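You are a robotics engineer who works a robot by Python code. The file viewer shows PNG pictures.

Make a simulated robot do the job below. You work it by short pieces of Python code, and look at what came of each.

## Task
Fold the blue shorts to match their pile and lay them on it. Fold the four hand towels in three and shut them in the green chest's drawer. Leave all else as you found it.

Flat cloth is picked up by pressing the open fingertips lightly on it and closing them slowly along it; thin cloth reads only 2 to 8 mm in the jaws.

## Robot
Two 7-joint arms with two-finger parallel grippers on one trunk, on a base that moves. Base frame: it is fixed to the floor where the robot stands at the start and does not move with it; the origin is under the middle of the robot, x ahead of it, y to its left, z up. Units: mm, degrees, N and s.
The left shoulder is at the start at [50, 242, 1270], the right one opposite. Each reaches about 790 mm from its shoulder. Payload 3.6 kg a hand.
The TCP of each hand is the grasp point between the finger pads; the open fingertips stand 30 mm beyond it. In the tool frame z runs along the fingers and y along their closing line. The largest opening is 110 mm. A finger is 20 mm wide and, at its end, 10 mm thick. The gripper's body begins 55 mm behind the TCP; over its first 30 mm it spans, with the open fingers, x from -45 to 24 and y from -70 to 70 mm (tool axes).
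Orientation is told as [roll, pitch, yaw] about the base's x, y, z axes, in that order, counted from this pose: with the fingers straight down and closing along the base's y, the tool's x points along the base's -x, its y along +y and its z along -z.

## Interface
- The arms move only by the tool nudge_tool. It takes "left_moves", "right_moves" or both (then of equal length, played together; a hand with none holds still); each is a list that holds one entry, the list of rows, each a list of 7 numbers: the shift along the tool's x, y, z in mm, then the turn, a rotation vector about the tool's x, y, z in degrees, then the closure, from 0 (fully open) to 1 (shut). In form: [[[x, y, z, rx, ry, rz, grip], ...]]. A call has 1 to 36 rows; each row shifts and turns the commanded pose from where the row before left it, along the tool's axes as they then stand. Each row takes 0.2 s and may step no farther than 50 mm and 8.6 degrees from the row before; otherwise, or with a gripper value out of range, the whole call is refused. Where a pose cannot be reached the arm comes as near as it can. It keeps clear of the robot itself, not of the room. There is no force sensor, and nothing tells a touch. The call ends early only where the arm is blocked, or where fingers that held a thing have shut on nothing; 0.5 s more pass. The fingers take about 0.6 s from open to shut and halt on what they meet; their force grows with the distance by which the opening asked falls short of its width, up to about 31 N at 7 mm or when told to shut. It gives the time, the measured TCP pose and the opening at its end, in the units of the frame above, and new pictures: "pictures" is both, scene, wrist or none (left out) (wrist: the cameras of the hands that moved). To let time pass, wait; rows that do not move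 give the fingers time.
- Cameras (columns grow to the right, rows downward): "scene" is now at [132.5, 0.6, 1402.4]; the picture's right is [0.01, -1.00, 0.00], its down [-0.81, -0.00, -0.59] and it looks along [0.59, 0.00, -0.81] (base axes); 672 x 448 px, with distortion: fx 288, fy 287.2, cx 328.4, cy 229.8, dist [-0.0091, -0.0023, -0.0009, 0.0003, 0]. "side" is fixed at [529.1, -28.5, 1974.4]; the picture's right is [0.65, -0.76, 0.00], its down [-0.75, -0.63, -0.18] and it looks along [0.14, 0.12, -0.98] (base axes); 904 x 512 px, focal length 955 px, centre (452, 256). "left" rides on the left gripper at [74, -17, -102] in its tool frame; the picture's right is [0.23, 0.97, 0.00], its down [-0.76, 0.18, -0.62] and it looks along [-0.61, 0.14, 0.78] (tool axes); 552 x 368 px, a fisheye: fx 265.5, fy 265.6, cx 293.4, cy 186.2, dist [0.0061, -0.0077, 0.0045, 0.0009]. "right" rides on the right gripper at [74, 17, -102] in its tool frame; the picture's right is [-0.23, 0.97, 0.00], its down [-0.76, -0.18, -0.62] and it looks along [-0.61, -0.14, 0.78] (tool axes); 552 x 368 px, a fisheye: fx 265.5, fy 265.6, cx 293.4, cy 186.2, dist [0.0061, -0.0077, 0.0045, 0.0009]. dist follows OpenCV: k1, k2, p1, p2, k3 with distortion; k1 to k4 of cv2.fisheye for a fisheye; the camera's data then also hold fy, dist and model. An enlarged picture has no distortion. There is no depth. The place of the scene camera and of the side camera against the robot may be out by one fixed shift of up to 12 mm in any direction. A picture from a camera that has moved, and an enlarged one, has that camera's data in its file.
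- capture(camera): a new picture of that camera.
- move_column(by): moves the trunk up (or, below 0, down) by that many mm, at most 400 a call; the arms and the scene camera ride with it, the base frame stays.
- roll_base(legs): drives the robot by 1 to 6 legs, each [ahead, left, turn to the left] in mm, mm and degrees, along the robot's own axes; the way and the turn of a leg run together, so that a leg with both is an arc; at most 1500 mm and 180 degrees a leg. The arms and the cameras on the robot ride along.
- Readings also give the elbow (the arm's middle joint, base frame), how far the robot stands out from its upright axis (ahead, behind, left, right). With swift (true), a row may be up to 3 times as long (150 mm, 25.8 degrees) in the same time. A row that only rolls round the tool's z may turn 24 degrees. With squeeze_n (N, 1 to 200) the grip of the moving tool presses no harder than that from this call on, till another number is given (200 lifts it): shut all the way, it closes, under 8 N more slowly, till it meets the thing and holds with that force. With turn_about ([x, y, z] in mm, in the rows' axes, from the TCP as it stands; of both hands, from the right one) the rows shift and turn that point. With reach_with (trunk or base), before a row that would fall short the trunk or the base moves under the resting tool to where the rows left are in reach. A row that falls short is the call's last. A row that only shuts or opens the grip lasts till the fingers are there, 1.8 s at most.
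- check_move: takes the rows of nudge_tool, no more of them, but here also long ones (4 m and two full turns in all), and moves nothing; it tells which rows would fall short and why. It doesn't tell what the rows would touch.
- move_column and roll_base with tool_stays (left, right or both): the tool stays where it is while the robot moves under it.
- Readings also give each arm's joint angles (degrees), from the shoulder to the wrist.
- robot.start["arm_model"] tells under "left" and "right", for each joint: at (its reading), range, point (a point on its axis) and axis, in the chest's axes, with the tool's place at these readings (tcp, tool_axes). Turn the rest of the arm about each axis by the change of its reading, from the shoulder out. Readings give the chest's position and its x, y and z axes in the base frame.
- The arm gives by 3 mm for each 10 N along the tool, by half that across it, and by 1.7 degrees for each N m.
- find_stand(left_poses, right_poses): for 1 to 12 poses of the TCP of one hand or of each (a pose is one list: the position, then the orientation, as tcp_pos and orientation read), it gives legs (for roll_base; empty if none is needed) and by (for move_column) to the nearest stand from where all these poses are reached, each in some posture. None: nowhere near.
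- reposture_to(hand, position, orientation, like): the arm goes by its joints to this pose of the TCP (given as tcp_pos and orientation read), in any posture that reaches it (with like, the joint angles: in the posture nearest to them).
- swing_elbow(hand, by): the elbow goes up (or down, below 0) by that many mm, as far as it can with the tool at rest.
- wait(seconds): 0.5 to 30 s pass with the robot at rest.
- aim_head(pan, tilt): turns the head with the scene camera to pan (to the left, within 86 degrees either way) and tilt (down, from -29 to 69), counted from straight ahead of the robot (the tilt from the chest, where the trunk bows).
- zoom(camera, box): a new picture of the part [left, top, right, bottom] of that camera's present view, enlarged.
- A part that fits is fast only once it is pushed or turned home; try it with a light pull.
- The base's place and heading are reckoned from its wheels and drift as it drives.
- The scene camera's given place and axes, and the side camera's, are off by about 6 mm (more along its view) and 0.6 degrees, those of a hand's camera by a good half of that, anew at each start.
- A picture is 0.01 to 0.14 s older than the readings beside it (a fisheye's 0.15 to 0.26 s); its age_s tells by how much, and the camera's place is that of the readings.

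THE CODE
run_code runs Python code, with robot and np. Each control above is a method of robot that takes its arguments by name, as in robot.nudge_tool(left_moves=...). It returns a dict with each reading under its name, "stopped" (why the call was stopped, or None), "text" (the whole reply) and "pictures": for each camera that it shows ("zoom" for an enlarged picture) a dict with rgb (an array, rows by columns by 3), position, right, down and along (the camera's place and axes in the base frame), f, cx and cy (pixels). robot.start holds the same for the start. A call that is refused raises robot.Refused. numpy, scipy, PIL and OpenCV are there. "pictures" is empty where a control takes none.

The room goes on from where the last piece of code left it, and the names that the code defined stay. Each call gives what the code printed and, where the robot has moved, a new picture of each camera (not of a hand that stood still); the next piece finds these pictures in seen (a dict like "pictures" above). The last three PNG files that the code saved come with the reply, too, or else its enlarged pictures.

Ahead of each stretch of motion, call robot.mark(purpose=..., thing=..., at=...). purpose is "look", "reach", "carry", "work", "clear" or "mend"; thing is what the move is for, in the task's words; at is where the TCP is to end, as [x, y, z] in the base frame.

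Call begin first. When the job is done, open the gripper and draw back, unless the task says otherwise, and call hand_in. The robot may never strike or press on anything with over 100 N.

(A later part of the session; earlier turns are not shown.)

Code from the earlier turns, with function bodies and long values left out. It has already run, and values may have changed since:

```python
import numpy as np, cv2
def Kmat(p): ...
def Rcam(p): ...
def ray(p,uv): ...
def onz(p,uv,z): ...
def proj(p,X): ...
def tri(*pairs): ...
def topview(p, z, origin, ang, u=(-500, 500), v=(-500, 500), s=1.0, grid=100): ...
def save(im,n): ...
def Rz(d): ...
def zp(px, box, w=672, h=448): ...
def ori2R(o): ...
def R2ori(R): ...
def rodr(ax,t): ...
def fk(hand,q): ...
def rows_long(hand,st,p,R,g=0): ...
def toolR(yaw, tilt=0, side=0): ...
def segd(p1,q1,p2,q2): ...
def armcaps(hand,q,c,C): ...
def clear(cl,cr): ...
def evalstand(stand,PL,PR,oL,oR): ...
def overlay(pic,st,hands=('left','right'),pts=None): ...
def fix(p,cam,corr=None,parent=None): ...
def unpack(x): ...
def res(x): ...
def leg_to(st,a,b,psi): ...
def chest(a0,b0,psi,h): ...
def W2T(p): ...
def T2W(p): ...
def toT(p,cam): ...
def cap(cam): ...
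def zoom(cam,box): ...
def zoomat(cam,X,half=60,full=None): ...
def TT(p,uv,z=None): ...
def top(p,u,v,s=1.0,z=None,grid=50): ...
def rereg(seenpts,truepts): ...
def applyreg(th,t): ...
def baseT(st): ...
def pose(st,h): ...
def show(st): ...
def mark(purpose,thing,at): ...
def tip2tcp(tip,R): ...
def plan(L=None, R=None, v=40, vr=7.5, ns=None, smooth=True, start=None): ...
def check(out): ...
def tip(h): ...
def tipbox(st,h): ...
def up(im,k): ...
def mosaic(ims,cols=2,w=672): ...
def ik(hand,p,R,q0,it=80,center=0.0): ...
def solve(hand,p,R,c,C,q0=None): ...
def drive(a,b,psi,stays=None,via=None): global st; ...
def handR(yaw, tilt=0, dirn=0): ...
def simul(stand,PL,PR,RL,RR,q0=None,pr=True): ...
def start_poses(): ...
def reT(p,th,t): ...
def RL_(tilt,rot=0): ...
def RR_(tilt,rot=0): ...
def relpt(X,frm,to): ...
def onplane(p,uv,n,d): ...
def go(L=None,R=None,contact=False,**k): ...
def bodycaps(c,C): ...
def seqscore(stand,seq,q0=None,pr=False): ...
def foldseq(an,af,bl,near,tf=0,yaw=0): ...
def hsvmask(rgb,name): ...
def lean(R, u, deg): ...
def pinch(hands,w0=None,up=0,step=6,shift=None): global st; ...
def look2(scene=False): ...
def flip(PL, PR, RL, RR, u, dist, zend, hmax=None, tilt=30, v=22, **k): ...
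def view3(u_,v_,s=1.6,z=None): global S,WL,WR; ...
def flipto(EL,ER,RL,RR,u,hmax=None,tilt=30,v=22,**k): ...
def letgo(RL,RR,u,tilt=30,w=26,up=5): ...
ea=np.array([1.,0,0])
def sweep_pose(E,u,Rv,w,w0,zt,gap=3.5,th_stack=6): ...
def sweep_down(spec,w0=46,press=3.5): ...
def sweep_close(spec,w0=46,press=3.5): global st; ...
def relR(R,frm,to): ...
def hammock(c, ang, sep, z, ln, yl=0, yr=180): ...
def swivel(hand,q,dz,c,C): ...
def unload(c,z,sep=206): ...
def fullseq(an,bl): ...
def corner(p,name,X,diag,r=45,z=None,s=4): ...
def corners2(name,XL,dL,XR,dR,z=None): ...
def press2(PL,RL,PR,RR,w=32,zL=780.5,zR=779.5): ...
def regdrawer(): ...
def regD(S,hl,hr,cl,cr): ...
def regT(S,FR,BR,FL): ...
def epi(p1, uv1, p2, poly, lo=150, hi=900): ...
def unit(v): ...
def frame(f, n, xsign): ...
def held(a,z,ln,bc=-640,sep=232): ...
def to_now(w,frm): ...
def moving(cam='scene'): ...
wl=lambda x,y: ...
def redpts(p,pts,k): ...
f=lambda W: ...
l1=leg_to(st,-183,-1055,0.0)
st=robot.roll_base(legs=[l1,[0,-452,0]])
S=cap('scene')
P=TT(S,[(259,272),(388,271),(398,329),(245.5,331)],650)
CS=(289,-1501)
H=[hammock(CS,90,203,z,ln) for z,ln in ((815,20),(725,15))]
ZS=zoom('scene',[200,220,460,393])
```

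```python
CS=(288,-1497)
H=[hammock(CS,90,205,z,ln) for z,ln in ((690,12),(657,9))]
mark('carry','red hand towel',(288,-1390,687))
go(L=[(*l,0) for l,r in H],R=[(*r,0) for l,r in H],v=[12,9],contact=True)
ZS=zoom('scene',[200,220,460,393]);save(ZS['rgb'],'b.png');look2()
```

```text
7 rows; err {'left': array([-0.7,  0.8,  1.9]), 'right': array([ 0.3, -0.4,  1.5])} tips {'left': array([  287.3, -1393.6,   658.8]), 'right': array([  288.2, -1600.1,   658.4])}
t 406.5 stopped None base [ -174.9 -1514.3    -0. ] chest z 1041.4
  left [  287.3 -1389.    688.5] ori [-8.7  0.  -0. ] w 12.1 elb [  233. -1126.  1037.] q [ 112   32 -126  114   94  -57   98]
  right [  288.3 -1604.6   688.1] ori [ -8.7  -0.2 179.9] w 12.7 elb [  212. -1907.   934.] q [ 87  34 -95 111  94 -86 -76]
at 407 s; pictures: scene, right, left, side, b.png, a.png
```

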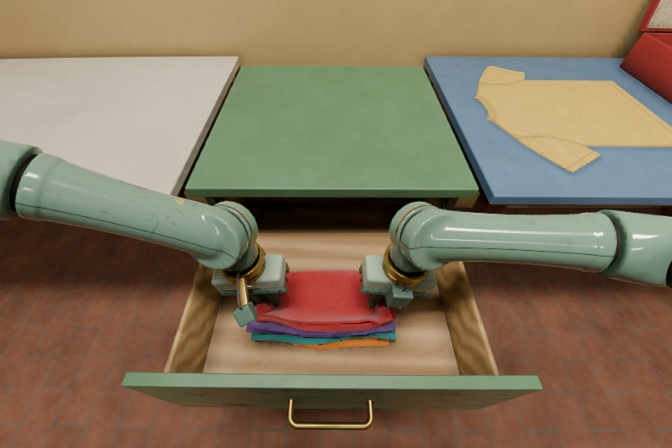

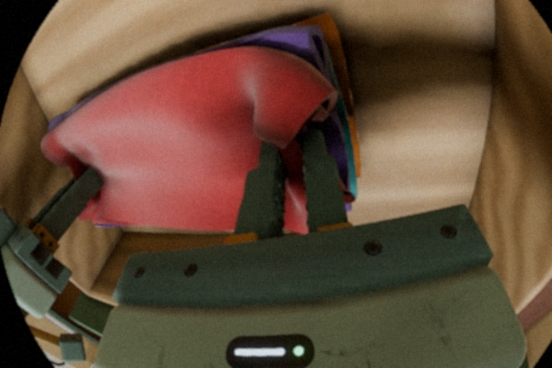

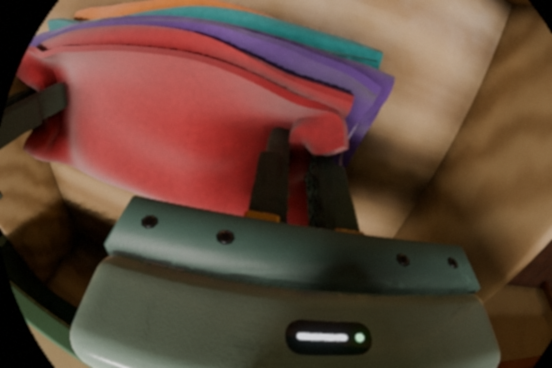

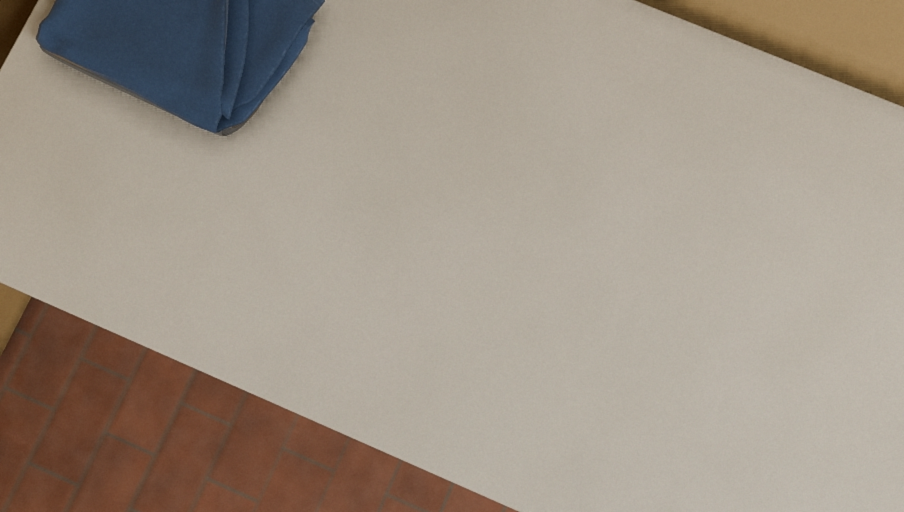

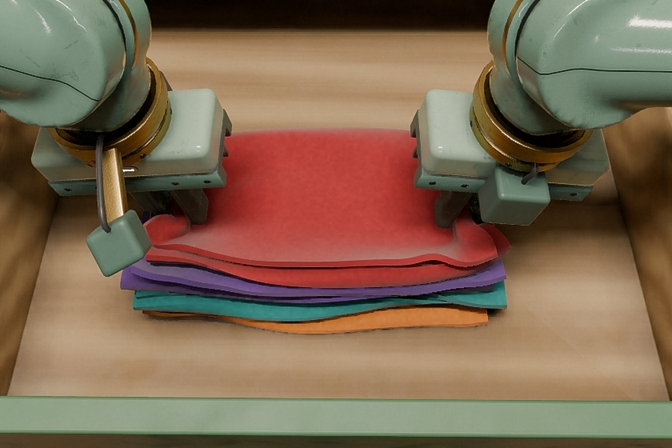

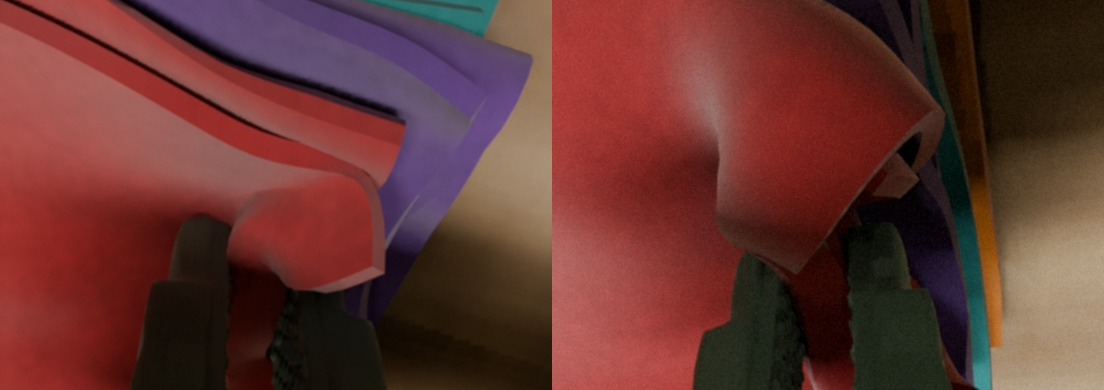

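```python
Wl,Wr=unload(CS,657)
Wl[-1]=(np.array([288,-1325,825.]),toolR(-10),46);Wr[-1]=(np.array([275,-1660,825.]),toolR(180),46)
mark('clear','red hand towel',(288,-1325,855))
go(L=Wl,R=Wr,v=[12,6,10,25,35])
S=cap('scene');ZS=zoom('scene',[200,220,460,393]);Z1=zoomat('left',(298,-1370,665),75);Z2=zoomat('right',(298,-1620,665),75)
save(ZS['rgb'],'b.png');save(mosaic([Z1['rgb'],Z2['rgb']]),'c1.png');save(top(S,(150,420),(-1720,-1300),2,z=665),'t.png')
```

```text
13 rows; err {'left': array([-0.2,  1.3, -0.2]), 'right': array([ 0. , -0.5, -1.5])} tips {'left': array([  287.7, -1323.9,   824.8]), 'right': array([  275. , -1660.3,   823.5])}
t 409.6 stopped None base [ -174.9 -1514.3    -0. ] chest z 1040.5
  left [  287.8 -1323.7   854.8] ori [-0.5  0.2 -9.7] w 46.2 elb [  175. -1070.  1130.] q [ 135   45 -120  124  126  -85   86]
  right [  275.  -1660.5   853.5] ori [  -0.4    0.  -179.9] w 45.9 elb [  208. -1943.  1057.] q [ 114   42  -94  125  126 -105  -64]
at 410 s; pictures: scene, right, left, side, b.png, c1.png, t.png
```

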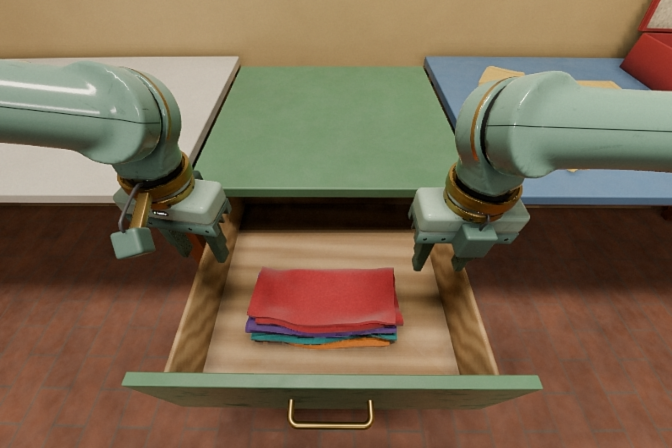

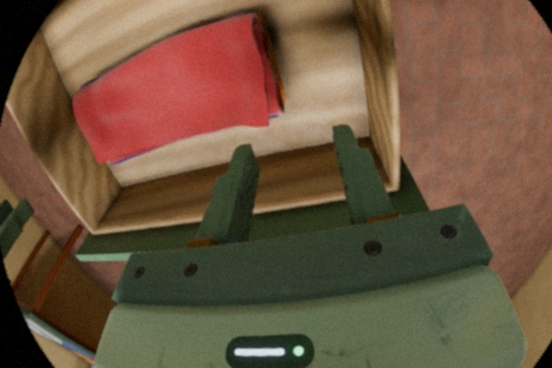

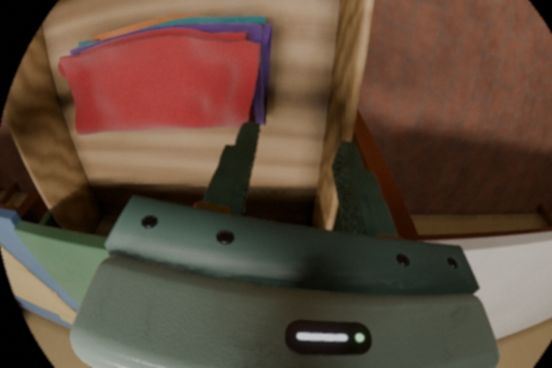

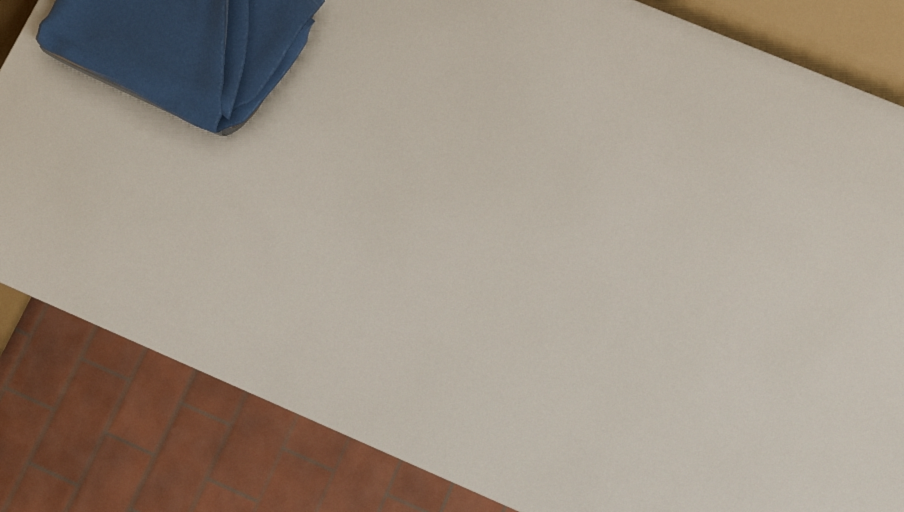

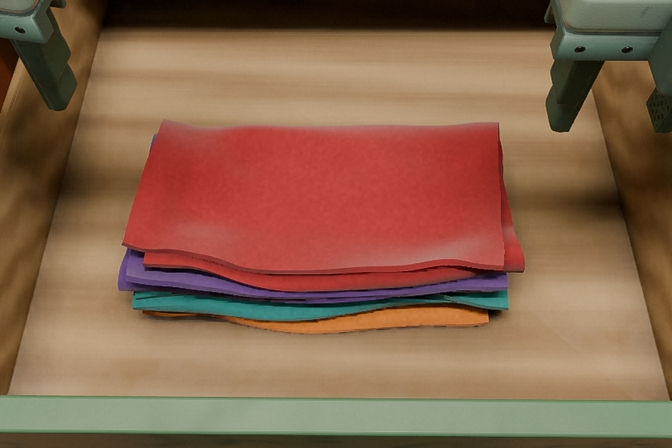

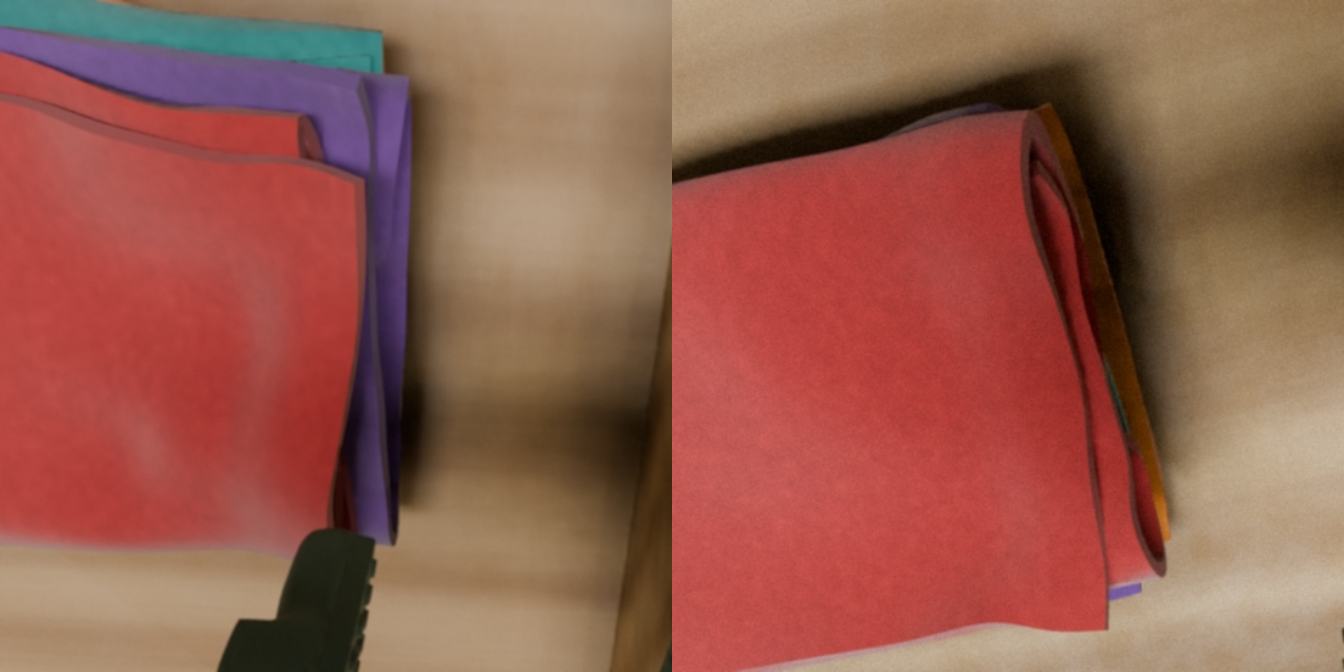

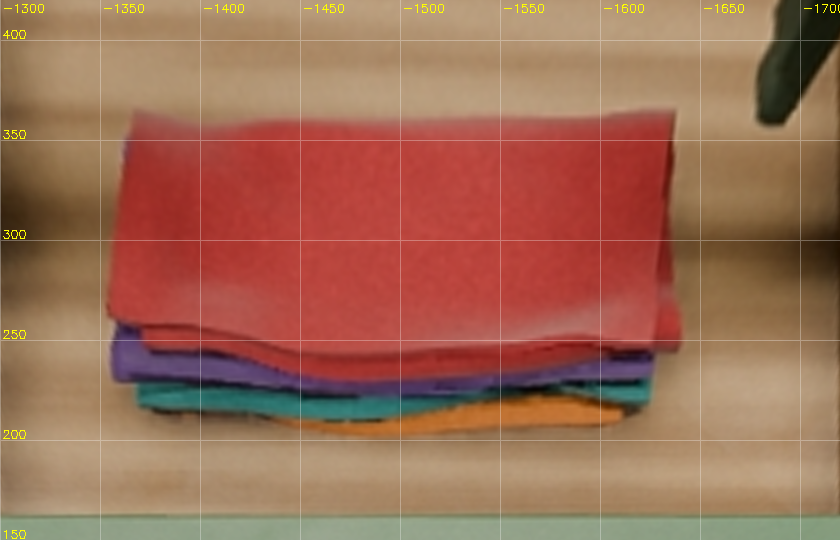

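```python
print('top edge',TT(S,[(187,189),(478,191.5)],800),'panel',TT(S,[(121.5,385),(542.5,389)],768))
BP=-1560
def pushpose(af,th,z=730):
    t=np.radians(th);a_tip=af-10*np.cos(t);a_edge=af-12.5/np.cos(t)+(766-z)*np.tan(t)
    return np.array([min(a_tip,a_edge),BP,z]),lean(toolR(180),ea,th) if abs(th)>1e-6 else toolR(180)
PP=[pushpose(af,th) for af,th in ((121,-14),(200,-1),(290,14),(380,28),(460,40),(472,42))]
p0,R0_=PP[0]
pre=[(np.array([170,-1600,830.]),lean(toolR(180),ea,-8)),(p0+[-4,0,68],R0_),(p0+[-18,0,5],R0_)]
LR=(np.array([280,-1220,910.]),toolR(-25))
B=baseT(st);print(seqscore((B[0],B[1],B[2],-230),[(*LR,p,R) for p,R in pre+PP],pr=True));print([p.round() for p,R in pre+PP])
```

```text
top edge [[  451.9 -1236.5   800. ]
 [  450.3 -1783.7   800. ]] panel [[  125.3 -1240.2   768. ]
 [  125.2 -1779.1   768. ]]
0 198 80 [ 149   63 -120  122  142 -106   62] [116  30 -96 133 133 -99 -48] [   86. -1005.  1132.] [  236. -1886.  1075.]
0 198 55 [ 149   63 -120  122  142 -106   62] [111  18 -98 136 126 -92 -37] [   86. -1005.  1132.] [  259. -1825.  1048.]
0 198 55 [ 149   63 -120  122  142 -106   62] [ 101   16 -106  136  112  -90  -35] [   86. -1005.  1132.] [  257. -1818.   994.]
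0 198 55 [ 149   63 -120  122  142 -106   62] [ 101   18 -105  133  113  -91  -39] [   86. -1005.  1132.] [  255. -1826.   992.]
0 198 55 [ 149   63 -120  122  142 -106   62] [ 104   20 -105  127  107  -95  -43] [   86. -1005.  1132.] [  255. -1836.  1010.]
0 198 55 [ 149   63 -120  122  142 -106   62] [ 104   21 -105  120   94  -97  -47] [   86. -1005.  1132.] [  254. -1840.  1011.]
0 198 55 [ 149   63 -120  122  142 -106   62] [ 102   21 -105  111   78  -95  -52] [   86. -1005.  1132.] [  253. -1839.   998.]
0 198 55 [ 149   63 -120  122  142 -106   62] [  99   19 -105  100   62  -88  -58] [   86. -1005.  1132.] [  253. -1831.   983.]
0 198 55 [ 149   63 -120  122  142 -106   62] [  98   18 -105   98   60  -87  -59] [   86. -1005.  1132.] [  253. -1828.   980.]
(0, 198, 55, 8, 980)
[array([  170., -1600.,   830.]), array([   95., -1560.,   798.]), array([   81., -1560.,   735.]), array([   99., -1560.,   730.]), array([  187., -1560.,   730.]), array([  280., -1560.,   730.]), array([  371., -1560.,   730.]), array([  452., -1560.,   730.]), array([  465., -1560.,   730.])]
at 410 s; pictures: none, as the robot has not moved
```

```python
Wr=[(pre[0][0],pre[0][1],20),(pre[1][0],pre[1][1],0),(pre[2][0],pre[2][1],0),(PP[0][0],PP[0][1],0)]
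pl=tip('left')
Wl=[(pl+(LR[0]-pl)*t,toolR(-10-15*t),46) for t in (0.5,0.85,1,1)]
mark('reach',"green chest's drawer",PP[0][0]-30*PP[0][1][:,2])
go(L=Wl,R=Wr,v=[32,28,20,9],contact=True)
PP2=[pushpose(af,th) for af,th in ((150,-9),(200,-1),(290,14),(380,28),(430,36),(452,39))]
mark('work',"green chest's drawer",PP2[-1][0]-30*PP2[-1][1][:,2])
go(R=[(p,R,0) for p,R in PP2],v=[12,22,25,25,20,10],contact=True)
S=cap('scene');ZS=zoom('scene',[150,150,510,390]);save(up(ZS['rgb'],1.6),'b.png')
```

```text
15 rows; err {'left': array([ 0.2, -1.2,  0.6]), 'right': array([-0. , -0.5, -1.2])} tips {'left': array([  280.2, -1221.1,   910.6]), 'right': array([   99.1, -1560.7,   728.8])}
t 412.9 stopped None base [ -174.9 -1514.3    -0. ] chest z 1040.5
  left [  280.2 -1221.2   940.6] ori [  0.3   0.  -25.3] w 46.2 elb [   88. -1005.  1130.] q [ 149   64 -119  122  143 -107   63]
  right [  106.4 -1560.5   757.9] ori [   0.5  -14.  -179.9] w 0.0 elb [  260. -1821.   995.] q [ 102   17 -106  133  113  -90  -38]
20 rows; err {'right': array([-5.2,  0. , -1.1])} tips {'right': array([  438.5, -1559.9,   728.5])}
t 417.3 stopped None base [ -174.9 -1514.3    -0. ] chest z 1040.5
  left [  279.2 -1221.3   941. ] ori [  0.3  -0.1 -25.3] w 46.2 elb [   88. -1005.  1130.] q [ 149   64 -119  122  143 -107   63]
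  right [  420.1 -1560.    752.2] ori [ -0.1  37.7 180. ] w 0.0 elb [  258. -1832.   993.] q [ 102   19 -107  103   66  -88  -56]
at 417 s; pictures: scene, right, left, side, b.png
```

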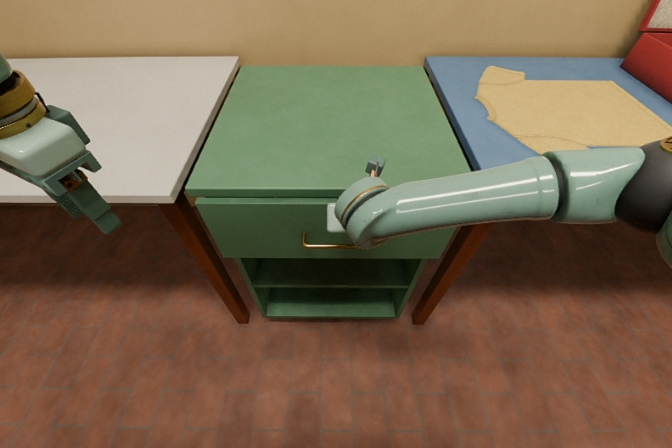

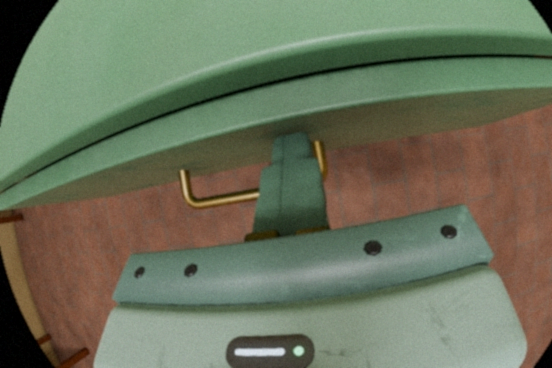

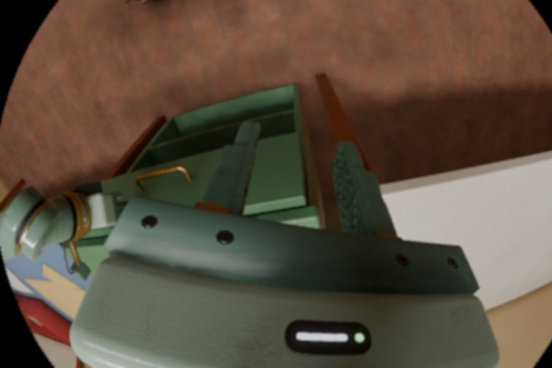

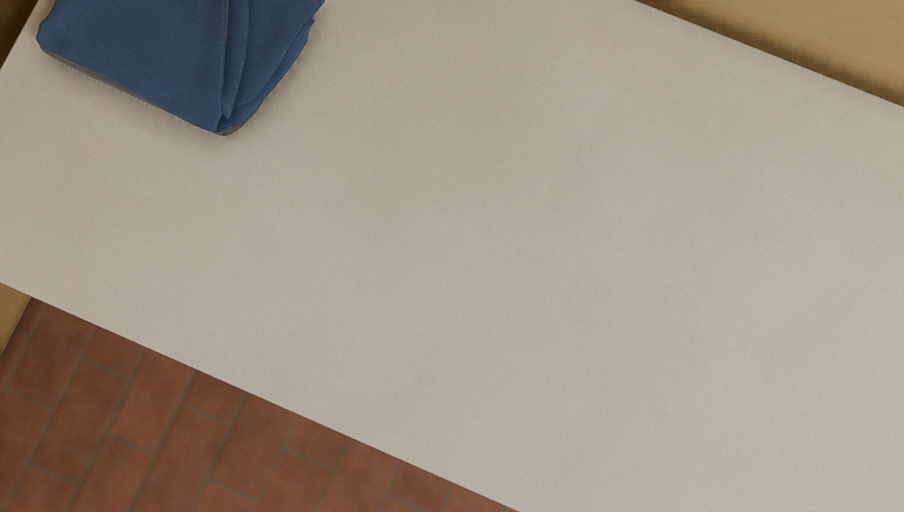

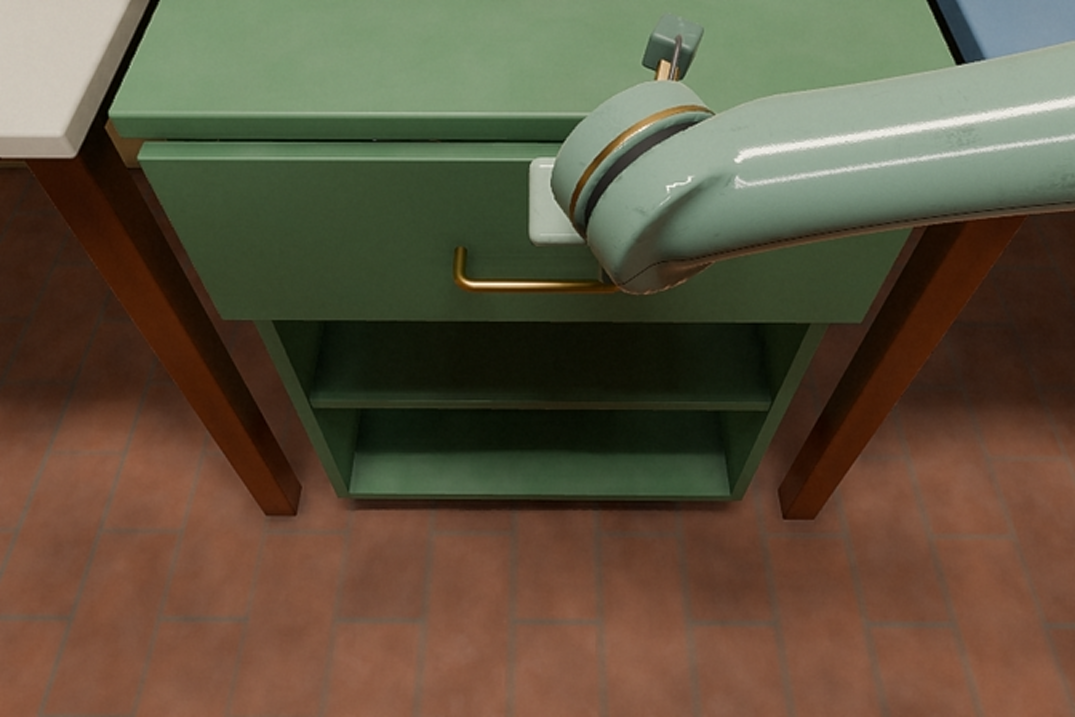

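```python
p,R=pushpose(470,42);go(R=[(p,R,0)],v=6,contact=True,quiet=True)
print(tip('right'),tip('right')-p)
for af in (475,480,485):
    a0=tip('right')[0];p,R=pushpose(af,42);go(R=[(p,R,0)],v=5,contact=True,quiet=True)
    print(af,tip('right'),tip('right')-p,'moved',round(tip('right')[0]-a0,1))
    if tip('right')[0]-a0<2.6: break
Z1=zoomat('left',(480,-1245,720),45);ZS=zoom('scene',[170,170,290,270]);save(mosaic([Z1['rgb'],ZS['rgb']]),'b.png')
```

```text
[  456.7 -1559.6   729.4] [-5.9  0.4 -0.6]
475 [  461.2 -1559.9   729.4] [-6.4  0.1 -0.6] moved 4.5
480 [  465.9 -1559.9   729.6] [-6.7  0.1 -0.4] moved 4.7
485 [  465.8 -1560.    729.6] [-11.7   0.   -0.4] moved -0.1
at 420 s; pictures: scene, right, side, b.png
```

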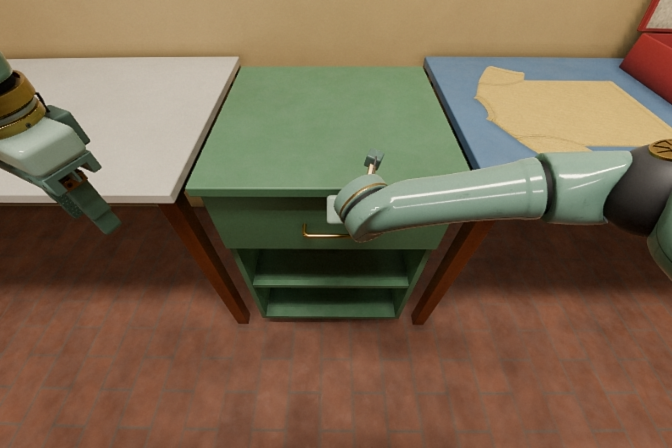

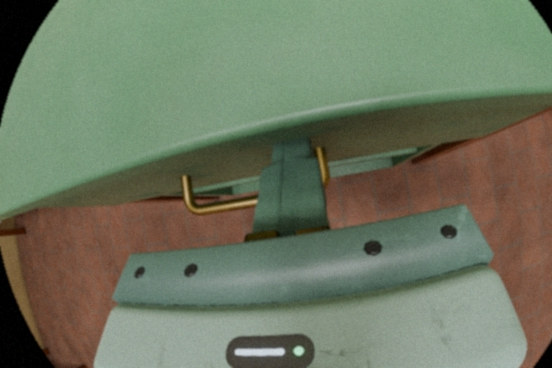

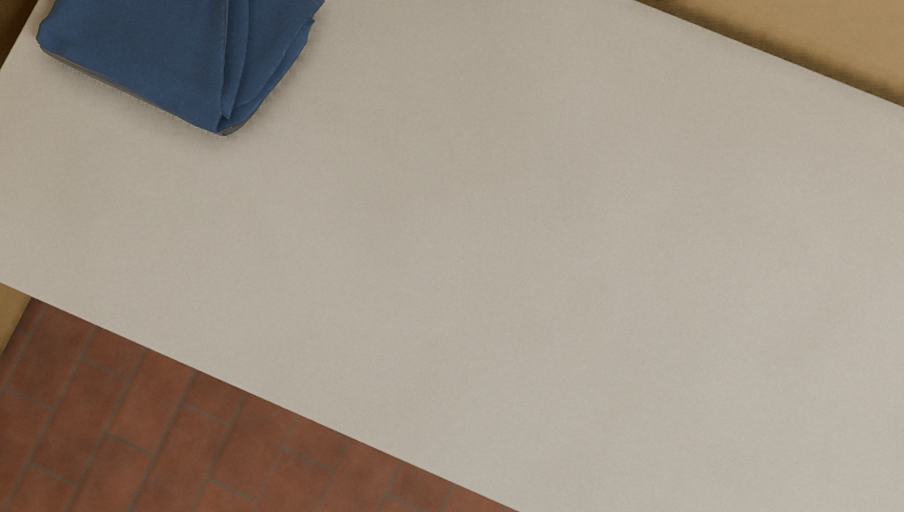

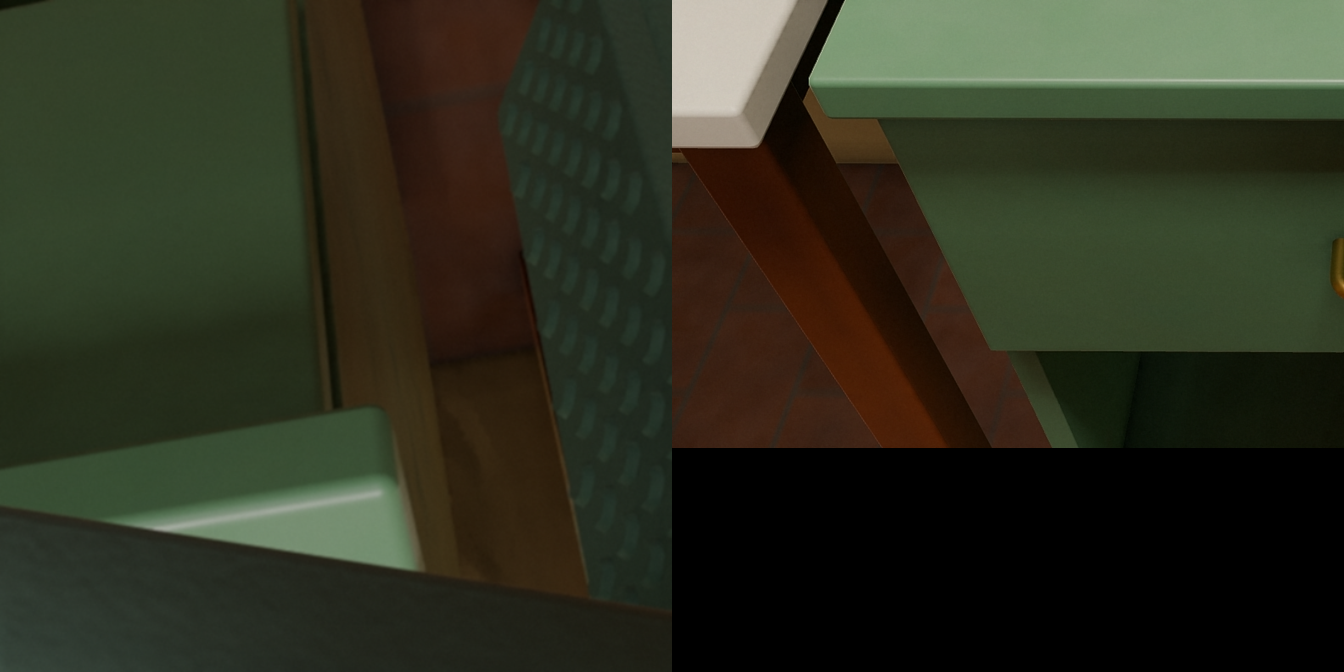

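```python
p=tip('right')
mark('clear',"green chest's drawer",(290,-1790,930))
go(R=[(p+[-35,-3,12],lean(toolR(180),ea,38),0),(np.array([350,-1660,815.]),lean(toolR(168),ea,20),30),(np.array([290,-1790,900.]),toolR(150),46)],v=[16,34,36])
S=cap('scene');ZS=zoom('scene',[150,120,510,360]);save(up(ZS['rgb'],1.6),'b.png')
print('handle',TT(S,[(305,235.5),(357,236)],670.5))
Z=cap('side');Zs=zoom('side',[0,0,400,226]);save(Zs['rgb'],'c1.png')
```

```text
13 rows; err {'right': array([-5.7,  0.1, -2.8])} tips {'right': array([  285.1, -1789.8,   897.2])}
t 423.2 stopped None base [ -174.9 -1514.3    -0. ] chest z 1040.3
  left [  280.  -1220.9   940.5] ori [  0.3   0.  -25.2] w 46.2 elb [   87. -1005.  1130.] q [ 149   64 -119  122  143 -107   63]
  right [  284.3 -1789.9   927.2] ori [ -0.9   1.2 150. ] w 45.9 elb [  108. -2024.  1096.] q [ 132   64 -101  124  140 -112  -54]
handle [[  441.3 -1451.7   670.5]
 [  441.  -1566.6   670.5]]
at 423 s; pictures: scene, right, side, b.png, c1.png
```

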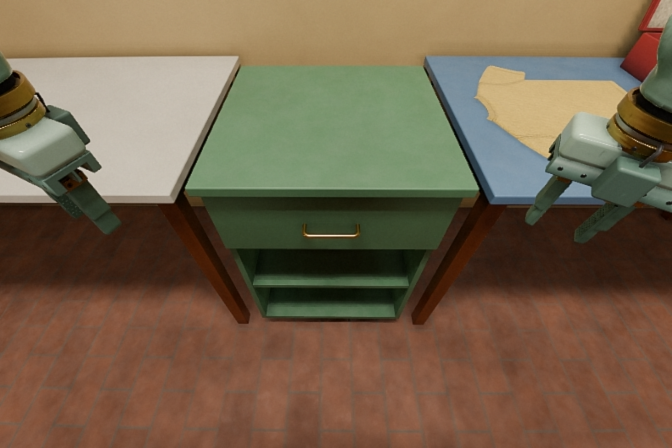

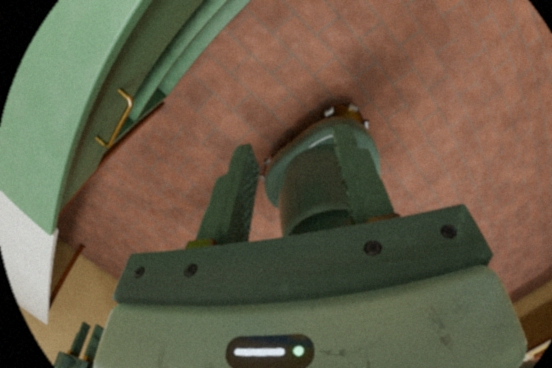

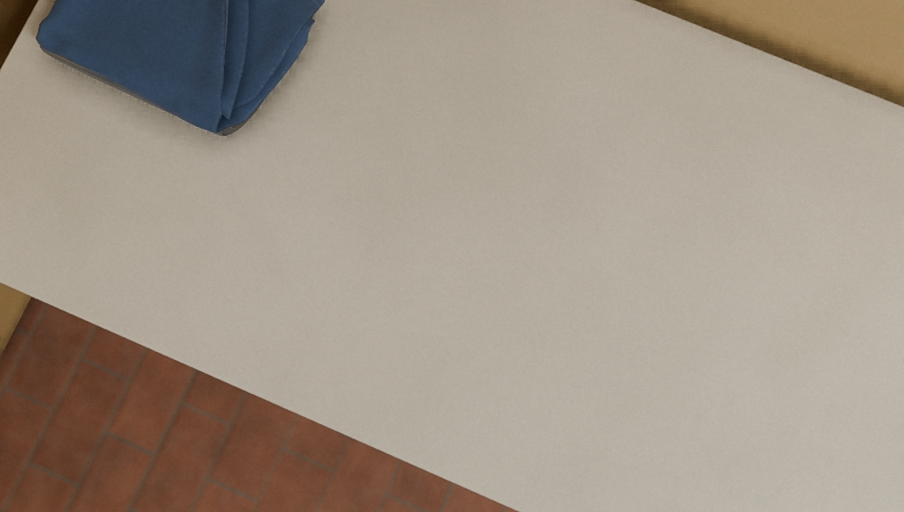

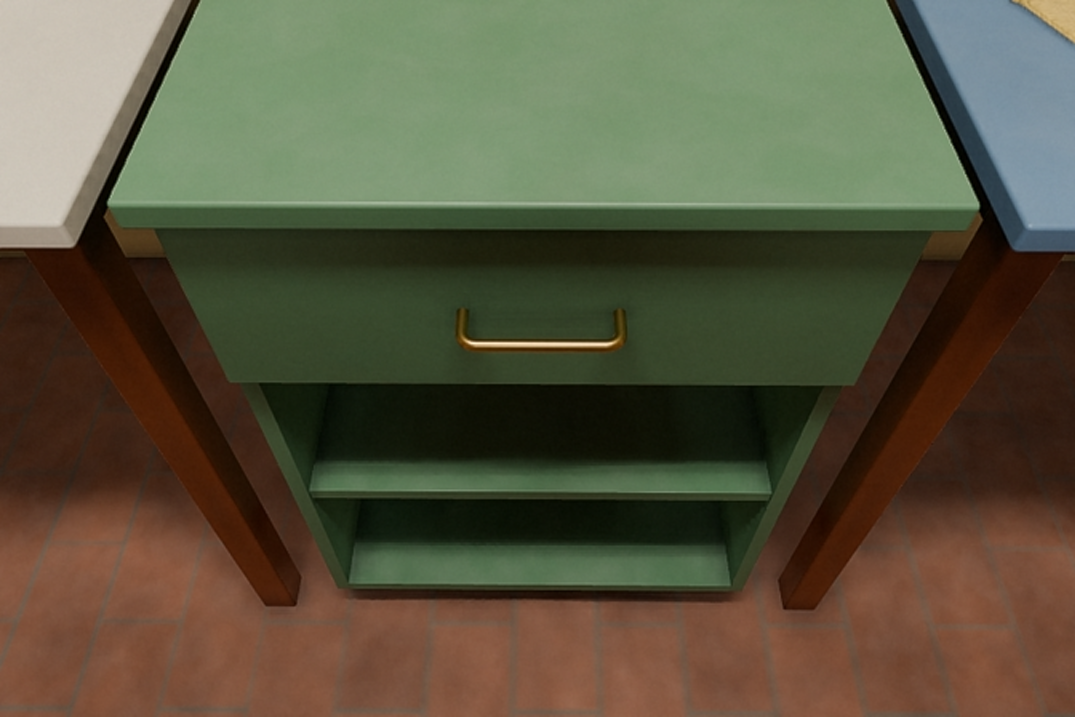

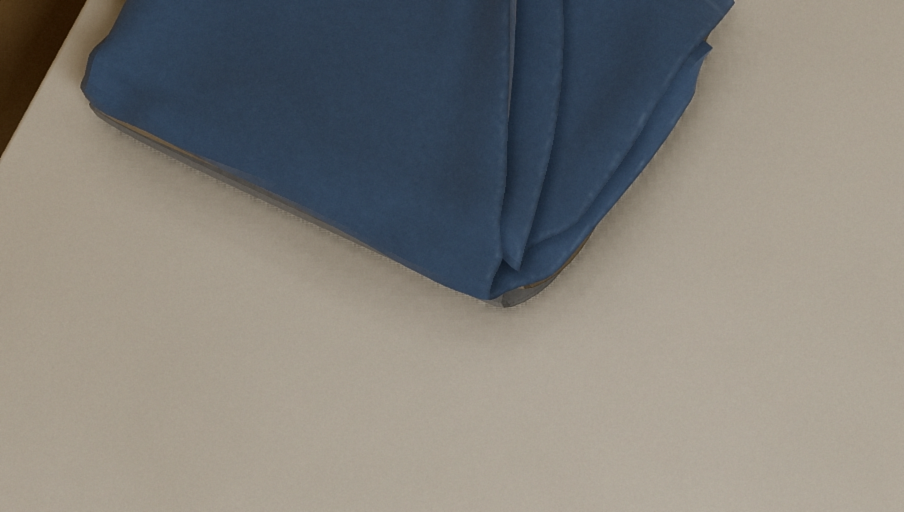

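Request:
hand_in()

```text
Handed in.
```

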